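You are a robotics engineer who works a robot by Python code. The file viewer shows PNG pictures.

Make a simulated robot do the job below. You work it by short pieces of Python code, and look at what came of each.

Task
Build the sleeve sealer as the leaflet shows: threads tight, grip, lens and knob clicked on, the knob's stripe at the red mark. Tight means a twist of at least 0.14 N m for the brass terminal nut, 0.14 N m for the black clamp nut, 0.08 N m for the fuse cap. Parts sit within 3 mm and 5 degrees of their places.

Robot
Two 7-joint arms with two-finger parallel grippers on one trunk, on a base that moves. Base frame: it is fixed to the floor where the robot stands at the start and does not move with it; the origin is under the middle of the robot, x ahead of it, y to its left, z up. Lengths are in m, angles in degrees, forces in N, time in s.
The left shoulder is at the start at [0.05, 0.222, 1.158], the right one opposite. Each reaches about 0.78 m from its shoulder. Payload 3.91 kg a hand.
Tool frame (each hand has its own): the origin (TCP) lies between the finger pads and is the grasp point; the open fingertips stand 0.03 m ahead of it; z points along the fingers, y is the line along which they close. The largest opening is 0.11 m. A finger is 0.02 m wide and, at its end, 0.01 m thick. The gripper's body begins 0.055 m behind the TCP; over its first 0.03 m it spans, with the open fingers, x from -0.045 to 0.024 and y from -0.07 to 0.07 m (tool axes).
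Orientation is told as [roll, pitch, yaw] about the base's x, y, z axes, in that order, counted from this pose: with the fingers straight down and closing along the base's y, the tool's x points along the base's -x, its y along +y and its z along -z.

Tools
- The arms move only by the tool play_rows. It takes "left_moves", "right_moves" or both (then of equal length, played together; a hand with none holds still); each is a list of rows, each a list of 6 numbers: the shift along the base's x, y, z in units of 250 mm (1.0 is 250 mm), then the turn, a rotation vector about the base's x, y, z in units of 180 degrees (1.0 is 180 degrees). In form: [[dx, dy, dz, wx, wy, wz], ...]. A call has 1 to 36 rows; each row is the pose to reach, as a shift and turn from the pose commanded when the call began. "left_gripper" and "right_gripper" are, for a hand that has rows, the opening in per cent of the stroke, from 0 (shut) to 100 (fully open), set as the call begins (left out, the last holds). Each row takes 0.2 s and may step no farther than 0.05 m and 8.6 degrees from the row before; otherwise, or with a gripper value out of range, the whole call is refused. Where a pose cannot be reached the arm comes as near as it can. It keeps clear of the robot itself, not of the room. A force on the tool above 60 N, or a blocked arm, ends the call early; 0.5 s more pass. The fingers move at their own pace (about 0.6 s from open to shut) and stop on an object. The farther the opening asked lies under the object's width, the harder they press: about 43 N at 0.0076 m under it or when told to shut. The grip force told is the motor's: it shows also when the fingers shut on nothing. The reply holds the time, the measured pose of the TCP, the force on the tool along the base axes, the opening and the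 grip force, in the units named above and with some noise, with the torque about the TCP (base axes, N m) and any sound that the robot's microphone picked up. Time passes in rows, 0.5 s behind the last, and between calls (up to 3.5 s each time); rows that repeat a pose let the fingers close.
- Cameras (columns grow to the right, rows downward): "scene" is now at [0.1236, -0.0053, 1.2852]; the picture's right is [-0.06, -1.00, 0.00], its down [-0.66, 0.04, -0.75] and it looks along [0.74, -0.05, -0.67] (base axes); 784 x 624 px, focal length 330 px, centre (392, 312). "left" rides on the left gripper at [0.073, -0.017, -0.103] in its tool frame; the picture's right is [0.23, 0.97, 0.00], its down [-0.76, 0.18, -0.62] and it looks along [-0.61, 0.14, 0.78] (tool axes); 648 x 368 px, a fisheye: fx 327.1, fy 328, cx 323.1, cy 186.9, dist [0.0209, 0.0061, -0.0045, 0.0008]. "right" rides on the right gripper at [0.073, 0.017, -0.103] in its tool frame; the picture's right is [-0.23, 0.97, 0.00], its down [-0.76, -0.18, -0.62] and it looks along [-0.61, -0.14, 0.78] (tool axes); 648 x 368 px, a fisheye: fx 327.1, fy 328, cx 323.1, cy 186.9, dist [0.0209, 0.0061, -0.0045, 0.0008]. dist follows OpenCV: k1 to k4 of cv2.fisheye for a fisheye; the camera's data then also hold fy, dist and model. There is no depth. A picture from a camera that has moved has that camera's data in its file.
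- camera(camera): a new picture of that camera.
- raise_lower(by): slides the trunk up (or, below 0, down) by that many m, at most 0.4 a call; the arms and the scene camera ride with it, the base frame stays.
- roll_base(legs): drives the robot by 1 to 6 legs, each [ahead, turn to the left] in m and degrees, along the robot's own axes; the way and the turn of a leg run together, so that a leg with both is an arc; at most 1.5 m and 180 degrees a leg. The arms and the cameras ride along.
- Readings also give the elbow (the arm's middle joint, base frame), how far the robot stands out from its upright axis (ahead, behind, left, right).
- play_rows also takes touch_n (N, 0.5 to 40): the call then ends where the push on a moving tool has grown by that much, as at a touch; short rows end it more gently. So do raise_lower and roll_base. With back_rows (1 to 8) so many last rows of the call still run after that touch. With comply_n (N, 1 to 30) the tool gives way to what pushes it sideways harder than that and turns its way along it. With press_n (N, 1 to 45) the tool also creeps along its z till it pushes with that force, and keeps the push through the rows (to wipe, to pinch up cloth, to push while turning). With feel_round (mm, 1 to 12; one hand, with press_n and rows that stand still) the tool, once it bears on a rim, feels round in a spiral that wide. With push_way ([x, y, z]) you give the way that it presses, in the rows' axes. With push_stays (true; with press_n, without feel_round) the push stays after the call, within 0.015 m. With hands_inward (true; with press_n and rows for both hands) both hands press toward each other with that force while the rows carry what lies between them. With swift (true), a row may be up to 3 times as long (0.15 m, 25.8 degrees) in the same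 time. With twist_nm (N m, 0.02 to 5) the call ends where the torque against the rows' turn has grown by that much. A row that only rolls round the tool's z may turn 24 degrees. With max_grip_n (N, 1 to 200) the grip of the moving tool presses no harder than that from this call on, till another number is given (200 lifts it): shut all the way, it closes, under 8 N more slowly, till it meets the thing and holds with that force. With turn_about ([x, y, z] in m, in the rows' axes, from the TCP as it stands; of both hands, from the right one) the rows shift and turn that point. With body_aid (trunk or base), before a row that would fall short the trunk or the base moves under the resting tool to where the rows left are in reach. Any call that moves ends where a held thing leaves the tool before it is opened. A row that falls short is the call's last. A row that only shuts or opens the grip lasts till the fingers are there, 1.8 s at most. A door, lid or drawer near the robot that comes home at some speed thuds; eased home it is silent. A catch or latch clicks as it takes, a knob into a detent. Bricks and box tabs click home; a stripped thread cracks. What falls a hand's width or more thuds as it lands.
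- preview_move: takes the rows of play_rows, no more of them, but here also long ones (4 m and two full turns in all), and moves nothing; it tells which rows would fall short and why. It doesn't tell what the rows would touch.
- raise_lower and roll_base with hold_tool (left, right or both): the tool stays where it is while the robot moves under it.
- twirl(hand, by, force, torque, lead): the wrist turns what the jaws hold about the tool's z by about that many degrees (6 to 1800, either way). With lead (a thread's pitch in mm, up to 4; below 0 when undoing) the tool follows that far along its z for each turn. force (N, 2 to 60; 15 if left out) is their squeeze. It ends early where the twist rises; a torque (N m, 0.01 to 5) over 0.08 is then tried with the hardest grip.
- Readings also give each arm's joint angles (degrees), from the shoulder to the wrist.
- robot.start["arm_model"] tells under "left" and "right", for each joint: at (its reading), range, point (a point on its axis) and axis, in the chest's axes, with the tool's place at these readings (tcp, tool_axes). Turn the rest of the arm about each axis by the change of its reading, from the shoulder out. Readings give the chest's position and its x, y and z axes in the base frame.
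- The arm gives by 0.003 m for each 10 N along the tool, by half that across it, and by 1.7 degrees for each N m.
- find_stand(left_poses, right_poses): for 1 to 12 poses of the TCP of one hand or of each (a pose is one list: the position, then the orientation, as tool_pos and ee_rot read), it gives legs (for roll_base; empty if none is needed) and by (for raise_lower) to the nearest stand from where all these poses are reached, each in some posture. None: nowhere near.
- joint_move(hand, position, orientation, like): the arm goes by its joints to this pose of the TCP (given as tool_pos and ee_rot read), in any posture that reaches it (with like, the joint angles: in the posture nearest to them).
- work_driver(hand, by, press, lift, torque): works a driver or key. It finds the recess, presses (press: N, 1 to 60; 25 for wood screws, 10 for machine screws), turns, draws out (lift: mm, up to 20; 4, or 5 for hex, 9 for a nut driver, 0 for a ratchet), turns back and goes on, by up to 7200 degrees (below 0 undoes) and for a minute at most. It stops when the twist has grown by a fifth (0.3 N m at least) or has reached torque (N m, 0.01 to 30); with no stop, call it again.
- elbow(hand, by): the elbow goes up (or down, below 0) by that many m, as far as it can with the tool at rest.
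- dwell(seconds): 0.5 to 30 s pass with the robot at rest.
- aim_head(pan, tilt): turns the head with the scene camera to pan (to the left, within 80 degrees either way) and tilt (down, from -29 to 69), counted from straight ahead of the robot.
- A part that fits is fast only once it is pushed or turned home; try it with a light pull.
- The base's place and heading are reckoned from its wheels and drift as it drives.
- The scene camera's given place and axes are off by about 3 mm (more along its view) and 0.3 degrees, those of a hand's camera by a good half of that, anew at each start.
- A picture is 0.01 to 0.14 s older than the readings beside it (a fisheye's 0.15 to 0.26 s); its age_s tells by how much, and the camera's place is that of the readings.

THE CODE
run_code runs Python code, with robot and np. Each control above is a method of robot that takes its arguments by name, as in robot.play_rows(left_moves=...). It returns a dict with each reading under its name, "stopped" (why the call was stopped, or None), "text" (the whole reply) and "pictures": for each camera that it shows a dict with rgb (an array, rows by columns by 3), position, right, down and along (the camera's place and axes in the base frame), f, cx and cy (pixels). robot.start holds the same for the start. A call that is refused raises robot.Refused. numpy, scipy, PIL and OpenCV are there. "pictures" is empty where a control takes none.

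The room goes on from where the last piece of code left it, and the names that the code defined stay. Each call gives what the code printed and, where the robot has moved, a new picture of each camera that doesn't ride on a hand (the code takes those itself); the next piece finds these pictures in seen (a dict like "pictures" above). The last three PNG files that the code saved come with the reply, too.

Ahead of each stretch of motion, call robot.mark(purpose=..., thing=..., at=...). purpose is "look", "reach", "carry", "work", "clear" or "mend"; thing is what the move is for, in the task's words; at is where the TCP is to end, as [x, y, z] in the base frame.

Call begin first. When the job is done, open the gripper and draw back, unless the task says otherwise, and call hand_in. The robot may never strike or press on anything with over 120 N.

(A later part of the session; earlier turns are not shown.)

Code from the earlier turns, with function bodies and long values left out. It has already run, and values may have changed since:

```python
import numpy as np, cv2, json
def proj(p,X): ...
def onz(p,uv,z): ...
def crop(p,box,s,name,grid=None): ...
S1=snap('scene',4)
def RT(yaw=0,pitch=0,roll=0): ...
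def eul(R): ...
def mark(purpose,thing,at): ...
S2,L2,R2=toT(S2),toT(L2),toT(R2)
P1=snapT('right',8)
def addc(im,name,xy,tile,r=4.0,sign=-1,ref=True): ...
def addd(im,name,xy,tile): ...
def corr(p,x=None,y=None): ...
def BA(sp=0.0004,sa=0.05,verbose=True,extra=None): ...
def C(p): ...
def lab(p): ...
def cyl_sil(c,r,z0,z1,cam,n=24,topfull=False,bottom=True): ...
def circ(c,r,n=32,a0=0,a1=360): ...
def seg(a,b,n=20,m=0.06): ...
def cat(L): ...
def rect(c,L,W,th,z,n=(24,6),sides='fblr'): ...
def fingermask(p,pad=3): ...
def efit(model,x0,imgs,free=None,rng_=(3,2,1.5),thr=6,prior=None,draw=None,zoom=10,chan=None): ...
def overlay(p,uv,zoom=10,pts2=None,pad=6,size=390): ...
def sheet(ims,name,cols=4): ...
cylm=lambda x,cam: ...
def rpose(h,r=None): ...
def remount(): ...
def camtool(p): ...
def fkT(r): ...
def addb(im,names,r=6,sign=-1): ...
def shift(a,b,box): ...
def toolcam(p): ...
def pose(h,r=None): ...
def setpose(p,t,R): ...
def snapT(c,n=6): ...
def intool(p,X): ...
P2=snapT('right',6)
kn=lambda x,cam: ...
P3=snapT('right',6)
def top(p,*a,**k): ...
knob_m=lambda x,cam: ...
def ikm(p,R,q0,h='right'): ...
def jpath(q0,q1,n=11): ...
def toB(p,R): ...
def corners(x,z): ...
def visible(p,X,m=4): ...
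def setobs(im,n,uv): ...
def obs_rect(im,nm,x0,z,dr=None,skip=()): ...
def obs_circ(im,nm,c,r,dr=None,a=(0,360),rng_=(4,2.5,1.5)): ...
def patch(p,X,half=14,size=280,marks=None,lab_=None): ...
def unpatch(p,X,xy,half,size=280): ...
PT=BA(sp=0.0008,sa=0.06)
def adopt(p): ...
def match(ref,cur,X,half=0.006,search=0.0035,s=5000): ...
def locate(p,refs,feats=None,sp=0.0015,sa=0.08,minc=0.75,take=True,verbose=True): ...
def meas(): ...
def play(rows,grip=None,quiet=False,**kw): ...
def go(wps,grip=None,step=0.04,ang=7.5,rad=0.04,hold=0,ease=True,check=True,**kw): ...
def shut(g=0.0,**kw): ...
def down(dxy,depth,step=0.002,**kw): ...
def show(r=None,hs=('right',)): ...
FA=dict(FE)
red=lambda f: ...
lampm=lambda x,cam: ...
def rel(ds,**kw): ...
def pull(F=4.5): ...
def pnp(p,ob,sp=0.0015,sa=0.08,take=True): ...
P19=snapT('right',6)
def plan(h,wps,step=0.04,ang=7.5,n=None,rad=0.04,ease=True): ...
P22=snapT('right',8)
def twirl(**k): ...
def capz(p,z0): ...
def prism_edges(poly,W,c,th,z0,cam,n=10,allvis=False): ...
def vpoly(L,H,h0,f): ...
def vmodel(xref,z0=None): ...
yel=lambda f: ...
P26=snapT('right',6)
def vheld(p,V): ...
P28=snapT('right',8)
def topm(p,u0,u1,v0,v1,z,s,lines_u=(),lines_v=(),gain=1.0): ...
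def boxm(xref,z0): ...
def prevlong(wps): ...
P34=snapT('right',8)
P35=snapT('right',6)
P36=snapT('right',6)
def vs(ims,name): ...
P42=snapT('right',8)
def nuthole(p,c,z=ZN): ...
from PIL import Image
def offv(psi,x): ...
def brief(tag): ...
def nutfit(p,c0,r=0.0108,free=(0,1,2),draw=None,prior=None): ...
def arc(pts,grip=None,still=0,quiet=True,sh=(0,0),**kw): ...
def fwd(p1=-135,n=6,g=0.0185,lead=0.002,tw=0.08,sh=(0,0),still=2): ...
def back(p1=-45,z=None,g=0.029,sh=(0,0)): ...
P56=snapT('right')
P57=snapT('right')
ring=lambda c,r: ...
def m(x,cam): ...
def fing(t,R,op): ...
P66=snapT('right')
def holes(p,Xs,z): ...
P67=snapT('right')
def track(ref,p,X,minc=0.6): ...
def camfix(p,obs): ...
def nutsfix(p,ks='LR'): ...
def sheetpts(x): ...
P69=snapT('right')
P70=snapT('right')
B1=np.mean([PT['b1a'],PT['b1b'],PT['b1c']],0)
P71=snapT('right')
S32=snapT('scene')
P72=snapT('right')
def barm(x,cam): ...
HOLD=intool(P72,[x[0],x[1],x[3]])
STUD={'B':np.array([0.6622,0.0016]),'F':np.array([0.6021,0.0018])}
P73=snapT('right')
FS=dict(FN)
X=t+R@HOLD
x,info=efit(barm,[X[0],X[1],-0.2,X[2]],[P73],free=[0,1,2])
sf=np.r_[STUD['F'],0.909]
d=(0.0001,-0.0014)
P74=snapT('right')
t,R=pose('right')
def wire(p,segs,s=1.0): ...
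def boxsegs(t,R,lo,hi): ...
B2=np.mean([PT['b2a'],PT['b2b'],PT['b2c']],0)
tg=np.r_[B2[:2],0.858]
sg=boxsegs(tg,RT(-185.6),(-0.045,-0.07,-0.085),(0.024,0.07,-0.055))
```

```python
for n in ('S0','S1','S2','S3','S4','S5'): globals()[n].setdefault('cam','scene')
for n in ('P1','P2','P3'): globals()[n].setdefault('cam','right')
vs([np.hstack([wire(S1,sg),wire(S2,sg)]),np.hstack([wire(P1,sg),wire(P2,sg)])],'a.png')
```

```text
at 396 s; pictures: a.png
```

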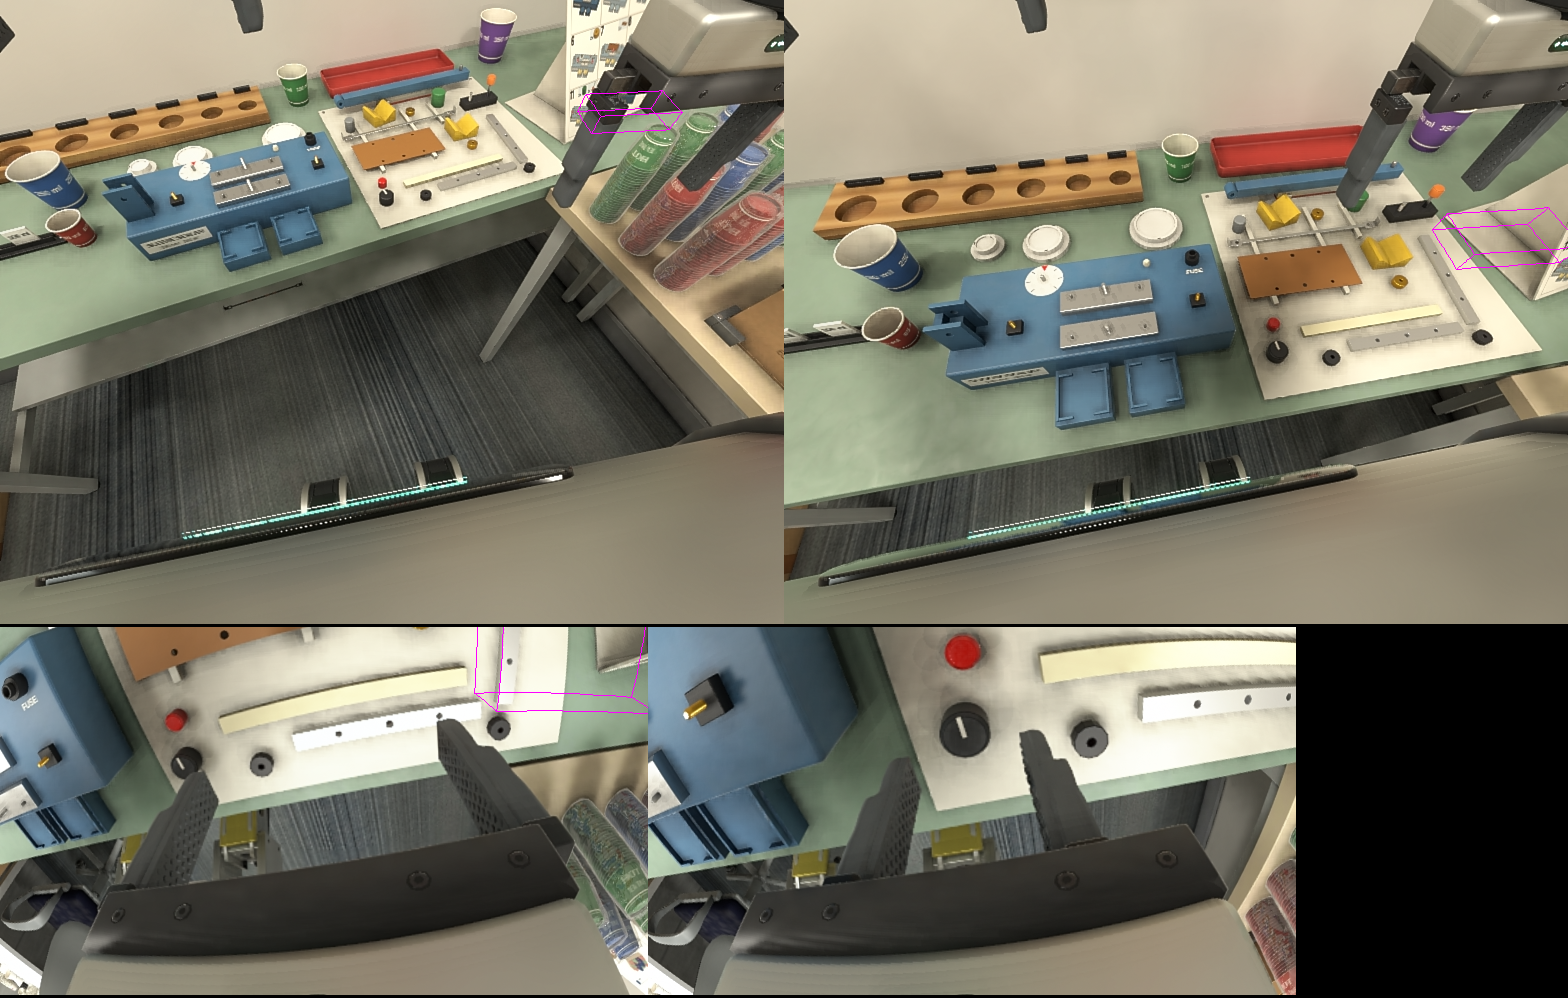

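```python
a=crop(S1,(480,0,640,160),5,'a.png',20); b=crop(S32,(640,150,784,310),5,'c.png',20)
S34=snapT('scene'); b=crop(S34,(640,150,784,310),5,'c.png',20)
Image.fromarray(np.hstack([a,b])).save('a.png')
print(onz(C(S1),(565,141),0.8235),onz(C(S2),(751,298),0.8235),onz(C(P1),(598,45),0.8235),onz(C(S2),(660,217),0.8235))
```

```text
[ 0.71341857 -0.49864707  0.8235    ] [ 0.58023223 -0.64556328  0.8235    ] [ 0.57733997 -0.63954369  0.8235    ] [ 0.76403174 -0.60596302  0.8235    ]
at 396 s; pictures: c.png, a.png
```

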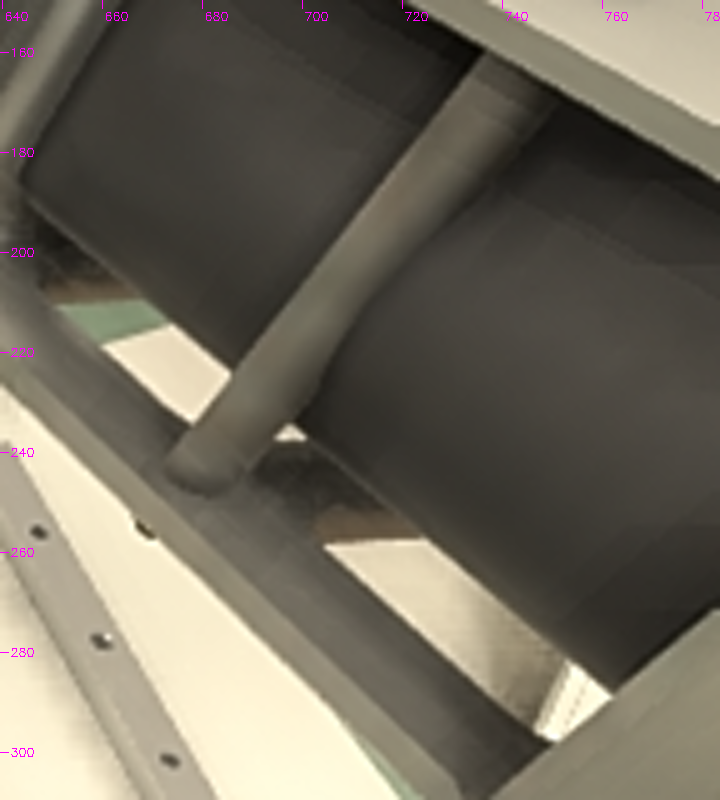

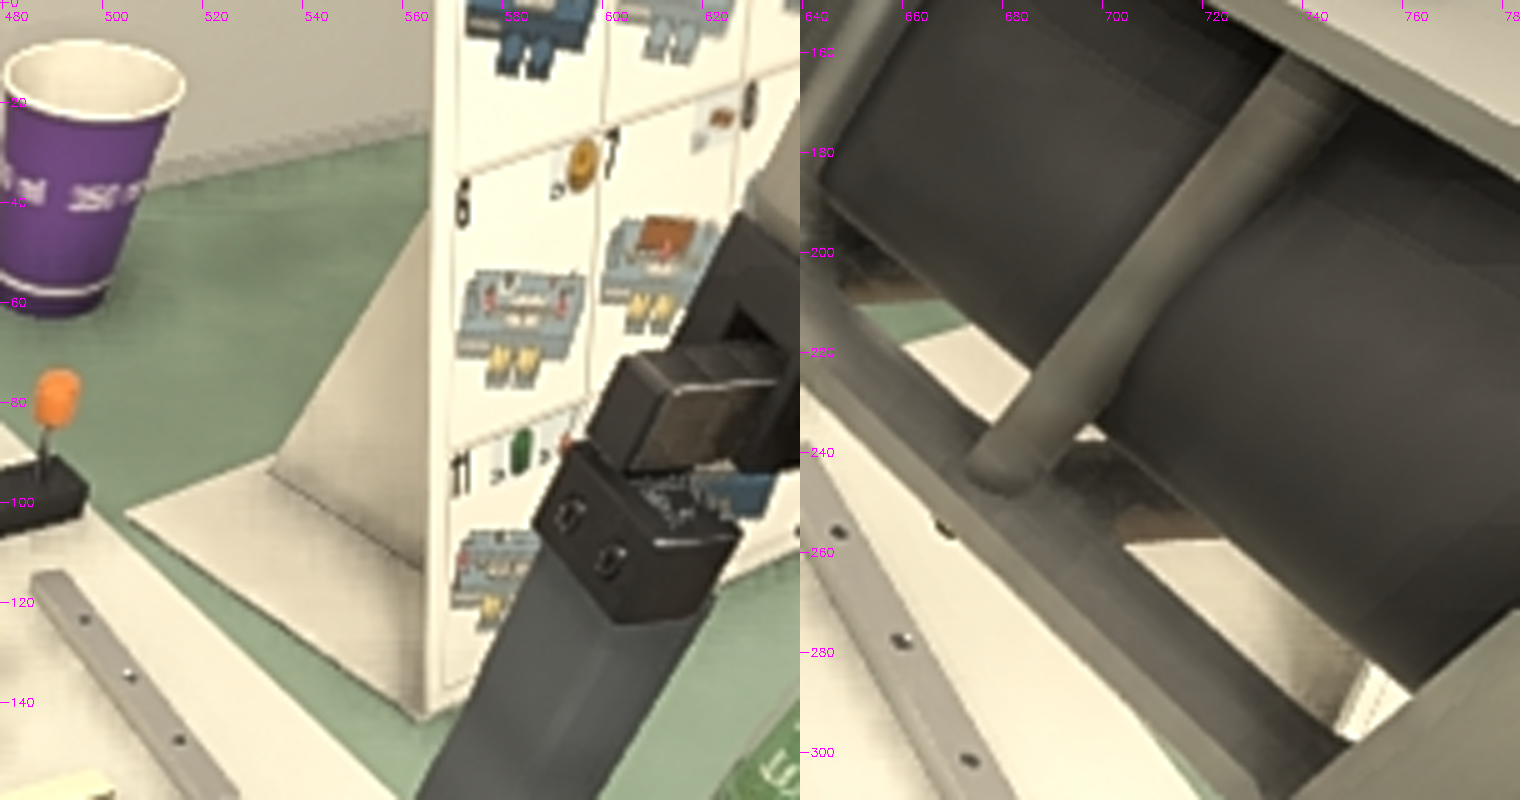

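```python
a2=np.degrees(np.arctan2(PT['b2a'][1]-PT['b2c'][1],PT['b2a'][0]-PT['b2c'][0])); print(B2,a2)
t,R=pose('right'); Rg=RT(-180+a2); tg=np.r_[B2[:2]+offv(-180+a2,0),0.882]
wps=[(t+[0,0,0.042],None),((0.65,-0.42,0.965),Rg),(tg+[0,0.003,0.04],Rg),(tg,Rg)]
prevlong(wps+[(tg-[0,0,0.025],Rg)])
mark('reach','grey clamp bar',tg)
rows=plan('right',wps,0.04,7.5,None,0.025,True); rows=[[0.]*6]*2+rows+[rows[-1]]
pv=robot.preview_move(right_moves=rows)['text']; print(pv,len(rows))
if 'short' not in pv:
    r=play(rows,0.032)
    P75=snapT('right'); locate(P75,[P26,P28,P22,P19,P1,P35,P56,P71],FA,minc=0.6)
    t,R=pose('right'); dr=[]
    x,info=efit(barm,[*B2[:2],a2+90,0.8315],[P75],free=[0,1,2],draw=dr,zoom=3); print(x*[1000,1000,1,1000],info,intool(P75,[x[0],x[1],x[3]])*1000)
    vs([cv2.resize(P75['rgb'],None,fx=1.7,fy=1.7),dr[0]],'a.png')
```

```text
[ 0.64051748 -0.52814424  0.83208944] -5.569193944766464
every row is in reach
    [ 83.  10. -84. 100. -96.  96.  -1.] 0.0 [ 0.64 -0.29  1.12]
    [ 76.  85. -76. 116. -91.  90.  37.] 0.0 [ 0.39 -0.55  1.15]
    [ 71.  91. -81. 102. -92.  80.  16.] 0.0001 [ 0.36 -0.55  1.16]
    [ 68.  90. -84.  99. -93.  74.  15.] 0.0 [ 0.36 -0.55  1.15]
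    [ 66.  88. -86.  97. -93.  70.  15.] 0.0 [ 0.37 -0.55  1.15]
every row is in reach 23
t 401.2 T [ 638.8 -529.1  880.1] ypr [174.4  -0.1   0. ] rd [-0.2  0.2 -0.5] F [0.4 0.2 0.7] M [-0.012 -0.008  0.   ] open 0.0322 grip 0.1 q [62, 90, -80, 99, -93, 72, 15]
locate: too few ['b2c']
[ 639.83093127 -528.43870203   83.60366672  831.5       ] (101, 0.2) [ 0.88570915 -0.79953627 48.58975724]
at 401 s; pictures: scene, a.png
```

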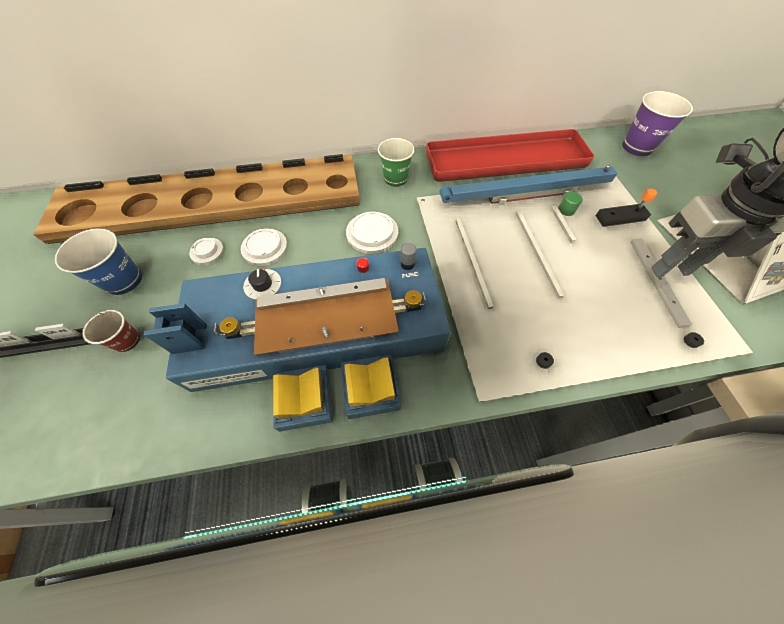

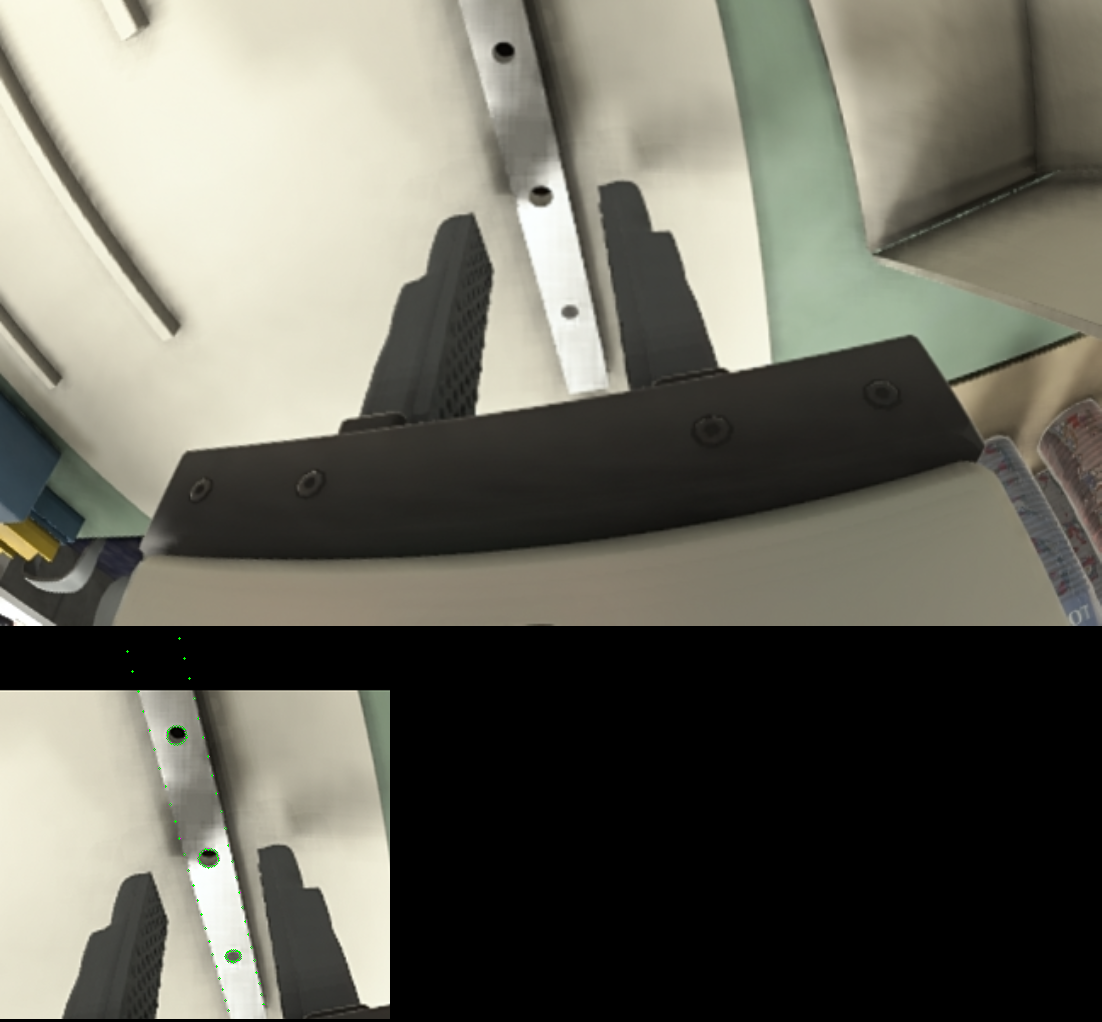

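```python
x,info=efit(barm,x,[P75]); print(x*[1000,1000,1,1000],info,intool(P75,[x[0],x[1],x[3]])*1000)
x71,info=efit(barm,[*B1[:2],-0.3,0.8315],[P71]); print(x71*[1000,1000,1,1000],info)
x72,info=efit(barm,[*B1[:2],-0.3,0.8315],[P72]); print(x72*[1000,1000,1,1000],info)
```

```text
[ 639.9263665  -528.49136101   83.58933287  831.76514069] (101, 0.16) [ 0.98626521 -0.75637673 48.32479277]
[ 553.8091701  -409.26230674   -0.19445521  832.29855287] (95, 0.15)
[ 553.89965925 -409.18555108   -0.25789516  832.72088305] (55, 0.17)
at 401 s; pictures: none, as the robot has not moved
```

```python
t,R=pose('right'); yaw=x[2]-270; Rg=RT(yaw); tg=np.r_[x[:2]+offv(yaw,0),t[2]-0.0224]; d=tg-t; dyaw=(yaw-eul(R)[0]+180)%360-180; print(d*1000,dyaw)
mark('reach','grey clamp bar',tg)
r=rel([(*(d*k),dyaw*min(1,2*k)) for k in (0.4,0.8,0.97,1)])
r=shut(0.0)
P76=snapT('right'); dr=[]
x2,info=efit(barm,x,[P76],draw=dr,zoom=3); print(x2*[1000,1000,1,1000],info,intool(P76,[x2[0],x2[1],x2[3]])*1000,intool(P72,[x72[0],x72[1],x72[3]])*1000)
sheet([patch(p,p['tool'][0]+p['tool'][1]@np.array([0.02,0,0.0268]),70,600) for p in (P72,P76)],'a.png',2)
```

```text
[  1.10236849   0.37399494 -22.4       ] -0.7963907902133656
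t 402.2 T [ 639.9 -528.9  857.9] ypr [173.5  -0.1   0.1] rd [ 0.4 -1.   1.6] F [-0.2  0.1  0. ] M [0.022 0.005 0.01 ] open 0.0322 grip 0.1 q [60, 88, -81, 97, -94, 69, 16]
t 402.8 T [ 640.  -528.9  858. ] ypr [173.4  -0.1   0.1] rd [ 0.4 -0.9  1.5] Fm [ 0.1 -0.2 -0. ] M [-0.031 -0.003  0.   ] open 0.0153 grip 42.3 q [60, 88, -81, 97, -94, 69, 16]
[ 639.1656092  -528.87174922   83.29404313  831.76729593] (60, 0.22) [-0.868911   -0.0065684  26.23159637] [ 0.28301517 -0.03063007 25.59295146]
at 403 s; pictures: scene, a.png
```

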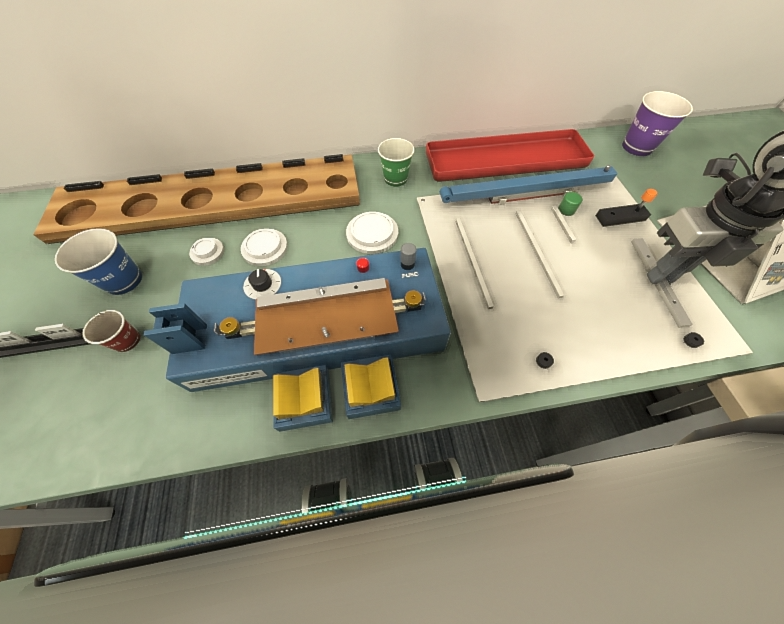

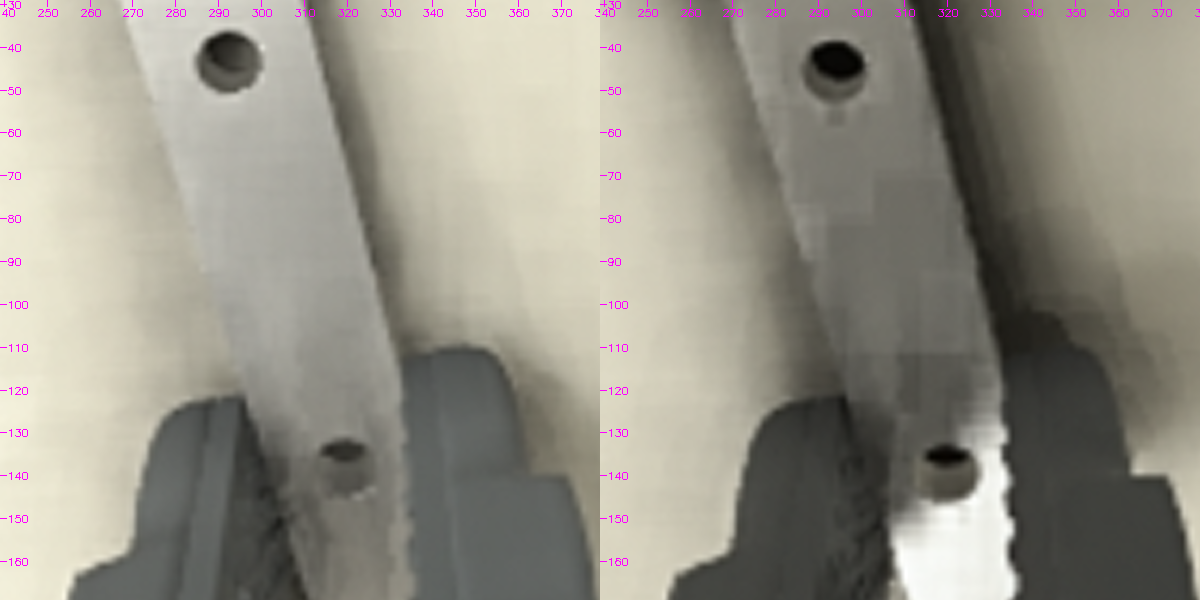

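```python
HOLD=np.array([-0.0008,-0.00024,0.0271]); dY=-0.1
Rp=RT(-90.05-dY); t,R=pose('right'); tg=np.r_[STUD['F'],0.9195]-Rp@HOLD+[0,-0.001,0]
mark('carry','grey clamp bar',tg)
wps=[((t[0],t[1]+0.03,0.972),None),((0.612,-0.13,0.972),Rp),((tg[0],tg[1],0.972),Rp),(tg,Rp)]
r=go(wps,rad=0.04,hold=1)
P77=snapT('right'); S35=snapT('scene')
FS.pop('pinBl',None); FS.pop('pinBr',None)
locate(P77,[P42,P70,P69,P73,P74],FS,minc=0.55)
t,R=pose('right'); X=t+R@HOLD; print(X*1000,eul(R))
x,info=efit(barm,[X[0],X[1],-0.2,X[2]],[P77],free=[0,1,2]); print(x*[1000,1000,1,1000],info,intool(P77,[x[0],x[1],x[3]])*1000)
sb=np.r_[STUD['B'],0.909]
vs([cv2.resize(P77['rgb'],None,fx=1.7,fy=1.7),np.hstack([patch(P77,sb-[0,0,0.005],18,450,marks=[sb,sb-[0,0,0.011]]),patch(P70,sb-[0,0,0.005],18,450,marks=[sb,sb-[0,0,0.011]])])],'a.png')
```

```text
t 407.7 T [603.4   2.3 946.4] ypr [-90.   -0.1  -0.1] rd [-0.2  0.  -0.1] F [ 0.6  0.2 -0.5] M [-0.012 -0.008 -0.03 ] open 0.0153 grip 43.2 q [79, 9, -86, 111, -99, 96, 11]
locate: shift [0.81 1.41 0.05] sd [0.37 0.32 0.28] res {'lidhole': 0.2, 'matbl': 0.3, 'vb1': 0.2, 'vb2': 0.9, 'vb3': 0.4, 'rack': 1.7, 'lamp': 0.2}
[603.9933773    3.0361775  919.34382897] [-89.94823838  -0.12754354  -0.04811735]
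[603.91374356   2.81006659  -0.12681219 919.34382897] (61, 0.33) [-1.02603831 -0.31983837 27.09956387]
at 408 s; pictures: scene, a.png
```

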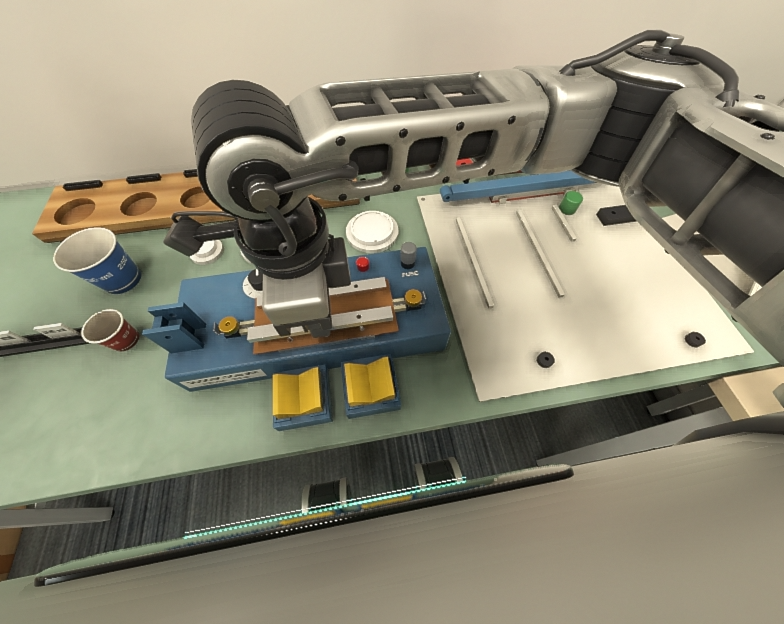

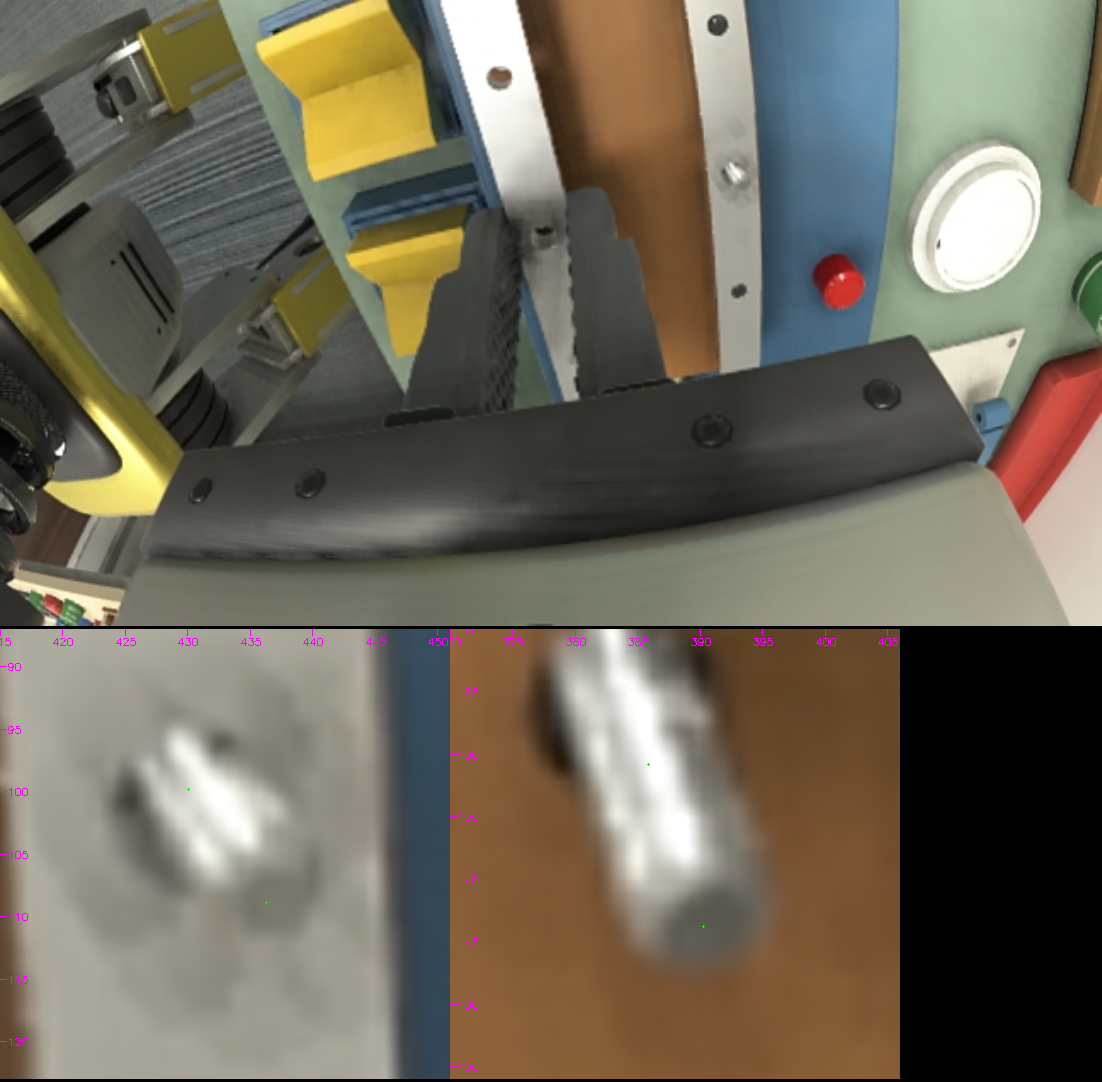

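```python
mark('carry','grey clamp bar',(0.6023,0.0026,0.925))
d=(-0.0018,-0.0009)
r=rel([(*d,-z/1000,0.05) for z in (1.5,3,5,8,11,14,16.5,18.5,20,21,22,23,24,25)],touch_n=4)
P78=snapT('right'); locate(P78,[P42,P70,P77],FS,minc=0.55)
t,R=pose('right'); print((t+R@HOLD)*1000,eul(R))
Image.fromarray(P78['rgb']).resize((1296,736),Image.LANCZOS).save('a.png')
```

```text
t 410.9 T [601.    1.  925.9] ypr [-90.   -0.2  -0.1] rd [ 0.3 -0.1 -0.4] F [0.3 0.2 0.3] M [ 0.049 -0.011  0.04 ] open 0.0153 grip 43.0 q [77, 9, -88, 111, -102, 94, 11]
STOPPED: stopped in row 14 (right hand): the force on the tool changed by as much as was asked; the commanded pose now lies on the row's line, as far along as the tool got
  > stopped in row 14 (right hand): the force on the tool changed by as much as was asked; the commanded pose now lies on the row's line, as far along as the tool got
locate: shift [ 0.3   1.   -0.21] sd [0.43 0.31 0.32] res {'lidhole': 0.2, 'matbl': 0.5, 'vb1': 0.1, 'vb2': 0.2, 'vb3': 0.1, 'pinFl': 5.7, 'lamp': 1.0}
[601.08919874   1.32444424 898.55880513] [-89.97504304  -0.22030025  -0.13135619]
at 411 s; pictures: scene, a.png
```

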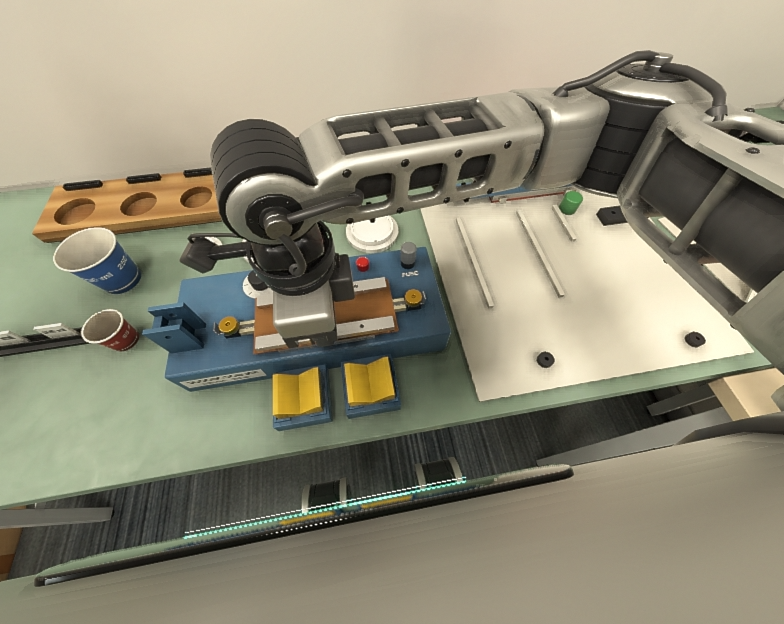

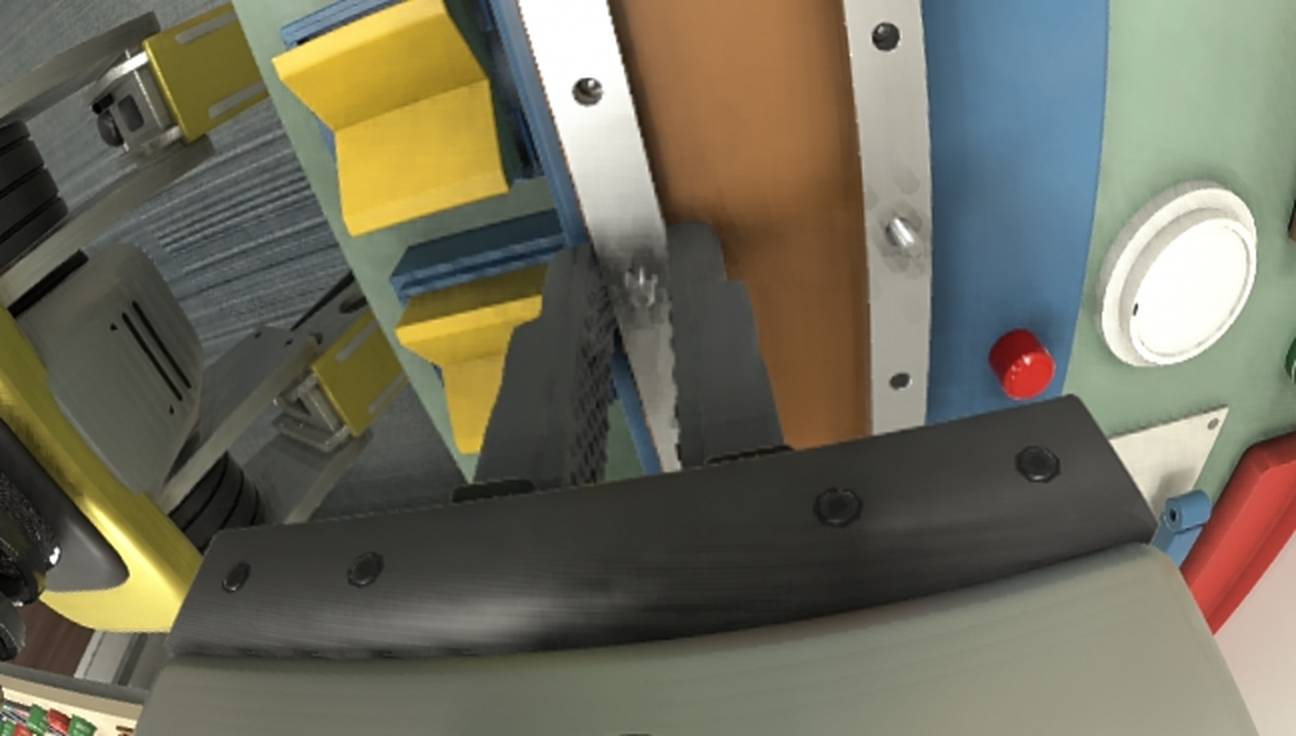

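```python
am=robot.start['arm_model']['right']; print([j['range'] for j in am['joints']] if 'joints' in am else am)
t,R=pose('right')
for k in ('n1','n2'):
    tg=np.r_[PT[k][:2],0.8595]
    print(k); prevlong([(t+[0,0,0.042],None),((0.60,-0.25,0.965),RT(-90)),(tg+[0.005,0,0.06],RT(-90)),(tg,RT(-90))])
n1=PT['n1']; n2=PT['n2']
sheet([topm(p,n1[0]-0.016,n1[0]+0.016,n1[1]-0.016,n1[1]+0.016,0.8356,12000,gain=1.8) for p in (P2,P3,P67,P66)],'a.png',4)
for p in (P1,P34,P35,P36,P56,P57,P71,P75): print(proj(C(p),n2).round(0))
sheet([topm(p,n2[0]-0.016,n2[0]+0.016,n2[1]-0.016,n2[1]+0.016,0.8356,12000,gain=1.8) for p in (P1,P34,P35,P36)],'c.png',4)
```

```text
{'at': [-13.06, 125.59, 28.21, 129.07, -55.63, 77.2, -131.87], 'range': [[-66.0, 170.0], [-23.0, 147.0], [-147.0, 147.0], [2.0, 144.0], [-164.0, 164.0], [-115.0, 115.0], [-172.0, 172.0]], 'point': [[0.05, -0.1578, 0.0], [0.05, -0.2222, 0.0], [0.0617, -0.2948, 0.0506], [0.1081, -0.4587, 0.1722], [0.182, -0.401, 0.1628], [0.3095, -0.2588, 0.1195], [0.3095, -0.2588, 0.0645]], 'axis': [[0.0, -1.0, 0.0], [-0.9741, 0.0, 0.226], [0.1315, -0.8132, 0.5669], [-0.2985, 0.5128, 0.8049], [0.651, 0.7261, -0.2212], [-0.7446, 0.6676, 0.0], [0.0002, 0.0002, -1.0]], 'slides': [False, False, False, False, False, False, False], 'tcp': [0.3096, -0.2588, -0.0705], 'tool_axes': [[-1.0, 0.0001, -0.0002], [0.0001, 1.0, 0.0002], [0.0002, 0.0002, -1.0]]}
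n1
right hand would fall short: row 6, 7 (row 6: joint 4 at its end (1 is at the shoulder); short by 0.02 m and 0.0 degrees; another posture of the arm reaches the last pose; with body_aid the robot looks for a place from which the rows are in reach)
    [ 81.  10. -83. 112. -96.  98.  11.] 0.0 [ 0.64 -0.29  1.12]
    [ 77.  64. -78. 138. -94.  94. -17.] 0.0003 [ 0.49 -0.51  1.13]
    [  69.   78.  -83.  140. -104.   86.  -23.] 0.0419 [ 0.42 -0.54  1.13]
    [  61.   77.  -90.  140. -117.   78.  -22.] 0.0213 [ 0.42 -0.54  1.12]
n2
every row is in reach
    [ 81.  10. -83. 112. -96.  98.  11.] 0.0 [ 0.64 -0.29  1.12]
    [ 78.  64. -78. 137. -93.  95. -18.] 0.0 [ 0.49 -0.52  1.13]
    [ 70. 111. -87. 122. -92.  73. -79.] 0.0 [ 0.26 -0.54  1.19]
    [ 67. 108. -95. 118. -97.  62. -78.] 0.0 [ 0.28 -0.55  1.19]
[500. 103.]
[259. 206.]
[254. 248.]
[254. 249.]
[228. 254.]
[222. 277.]
[324. 254.]
[349. 256.]
at 411 s; pictures: scene, a.png, c.png
```

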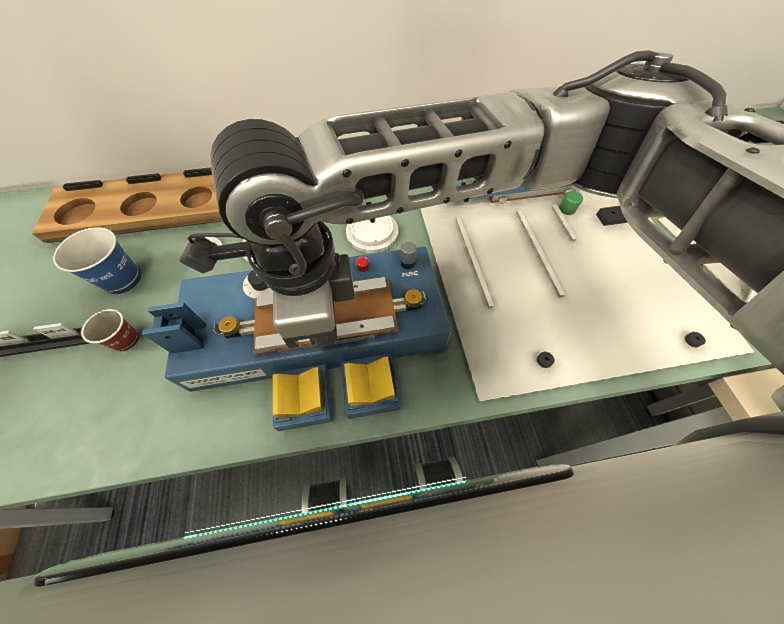

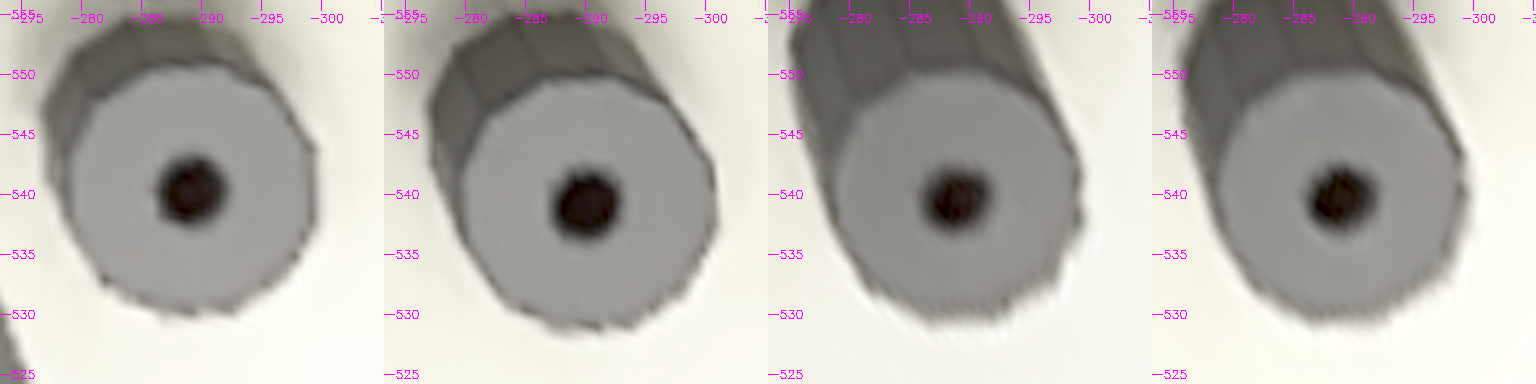

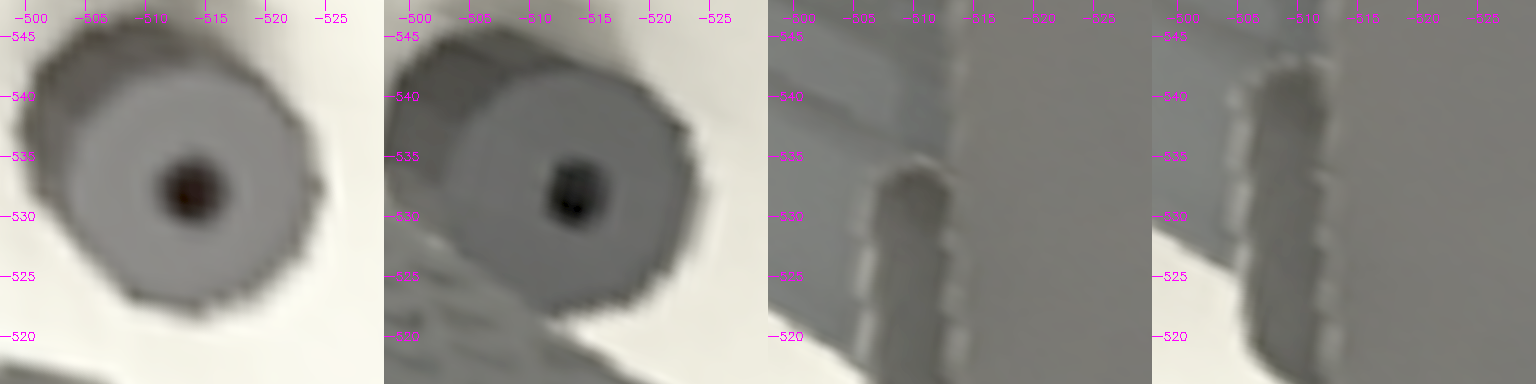

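```python
t,R=pose('right'); Rg=RT(-90); tg=np.r_[n2[:2]+offv(-90,0),0.882]
wps=[(t+[0,0,0.04],None),((0.60,-0.27,0.962),Rg),((0.54,-0.50,0.93),Rg),(tg,Rg)]
mark('reach','black clamp nut',tg)
rows=plan('right',wps,0.04,7.5,None,0.025,True); rows=[[0.]*6]*2+rows+[rows[-1]]
pv=robot.preview_move(right_moves=rows)['text']; print(pv,len(rows))
if 'short' not in pv:
    r=play(rows,0.034)
    P79=snapT('right'); dr=[]
    x,info=efit(lambda x,cam:circ(x[:3],x[3],48),[*n2[:2],0.8356,0.0106],[P79],free=[0,1,3],rng_=(5,3,1.5),draw=dr); print(x*1000,info,intool(P79,x[:3])*1000)
    h,uv=nuthole(P79,x[:2],0.8356); print(h*1000,intool(P79,h)*1000)
    vs([cv2.resize(P79['rgb'],None,fx=1.5,fy=1.5),np.hstack([topm(P79,h[0]-0.016,h[0]+0.016,h[1]-0.016,h[1]+0.016,0.8356,14000,gain=1.8)])],'a.png')
```

```text
every row is in reach 21
t 415.6 T [ 531.5 -514.6  881.4] ypr [-90.    0.1  -0.1] rd [-0.5 -0.   0.9] F [-0.1 -1.   0.9] M [0.007 0.029 0.   ] open 0.0343 grip 0.1 q [66, 109, -92, 119, -96, 65, -79]
[ 530.95295763 -512.50791772  835.6          10.88867609] (41, 0.21) [ 2.21179641 -0.50389868 45.82203146]
[ 530.68967793 -512.61490027  835.6       ] [ 2.10484841 -0.76719137 45.82277081]
at 416 s; pictures: scene, a.png
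```

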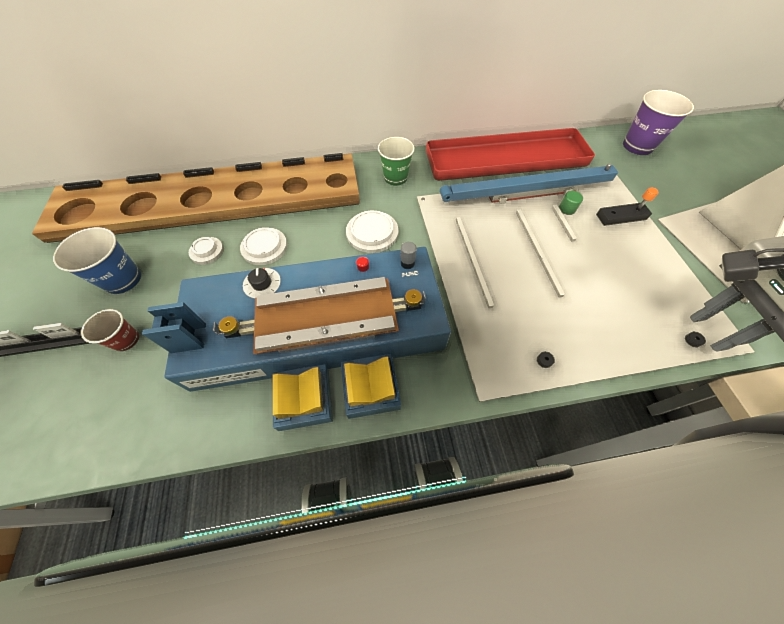

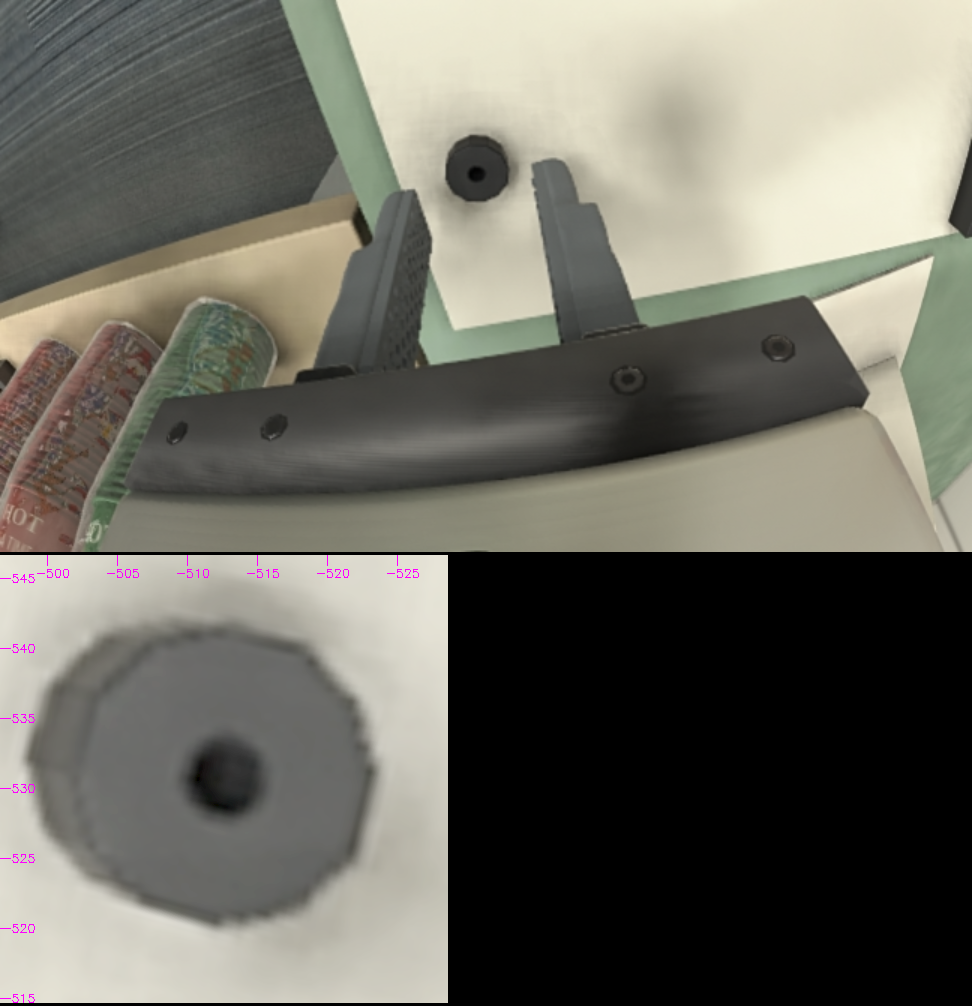

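```python
t,R=pose('right'); c=(x[:2]+h[:2])/2; tg=np.r_[c+offv(-75,0),t[2]-0.0218]; d=tg-t; print(d*1000)
mark('reach','black clamp nut',tg)
r=rel([(*(d*k),15*min(1,a)) for k,a in ((0.3,0.5),(0.6,1),(0.85,1),(0.97,1),(1,1))])
r=shut(0.0)
P80=snapT('right'); t,R=pose('right')
h2,uv2=nuthole(P80,c,0.8356); print(h2*1000,intool(P80,h2)*1000,uv2)
dr=[]; x2,info=efit(lambda x,cam:circ(x[:3],x[3],48),[*h2,0.0108],[P80],free=[0,1,3],draw=dr,thr=3); print(x2*1000,info,intool(P80,x2[:3])*1000)
im=patch(P80,h2,40,600); sheet([np.clip(255*(im/255.)**0.55,0,255).astype(np.uint8),patch(P57,P57['tool'][0]+P57['tool'][1]@np.array([0,0,0.024]),40,600)],'a.png',2)
```

```text
[ -0.46886621   2.11602134 -21.8       ]
t 416.8 T [ 531.1 -512.6  859.6] ypr [-75.    0.2  -0.1] rd [-0.2 -0.1 -0.1] F [ 0.2 -0.1 -0.1] M [-0.029  0.007  0.01 ] open 0.0343 grip 0.1 q [68, 107, -98, 118, -99, 62, -93]
t 417.4 T [ 531.2 -512.6  859.6] ypr [-74.9   0.2  -0.1] rd [-0.2 -0.1 -0.2] Fm [-0.2 -0.   0. ] M [-0.009 -0.039 -0.02 ] open 0.0203 grip 43.1 q [68, 107, -98, 118, -99, 62, -93]
[ 530.79524629 -512.57407722  835.6       ] [ 0.2003865  -0.3318745  23.98529364] [318.63197461 140.4716384 ]
[ 530.95160705 -512.49711764  835.6          10.9189686 ] (23, 0.17) [ 0.23409782 -0.16089224 23.98501078]
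at 417 s; pictures: scene, a.png
```

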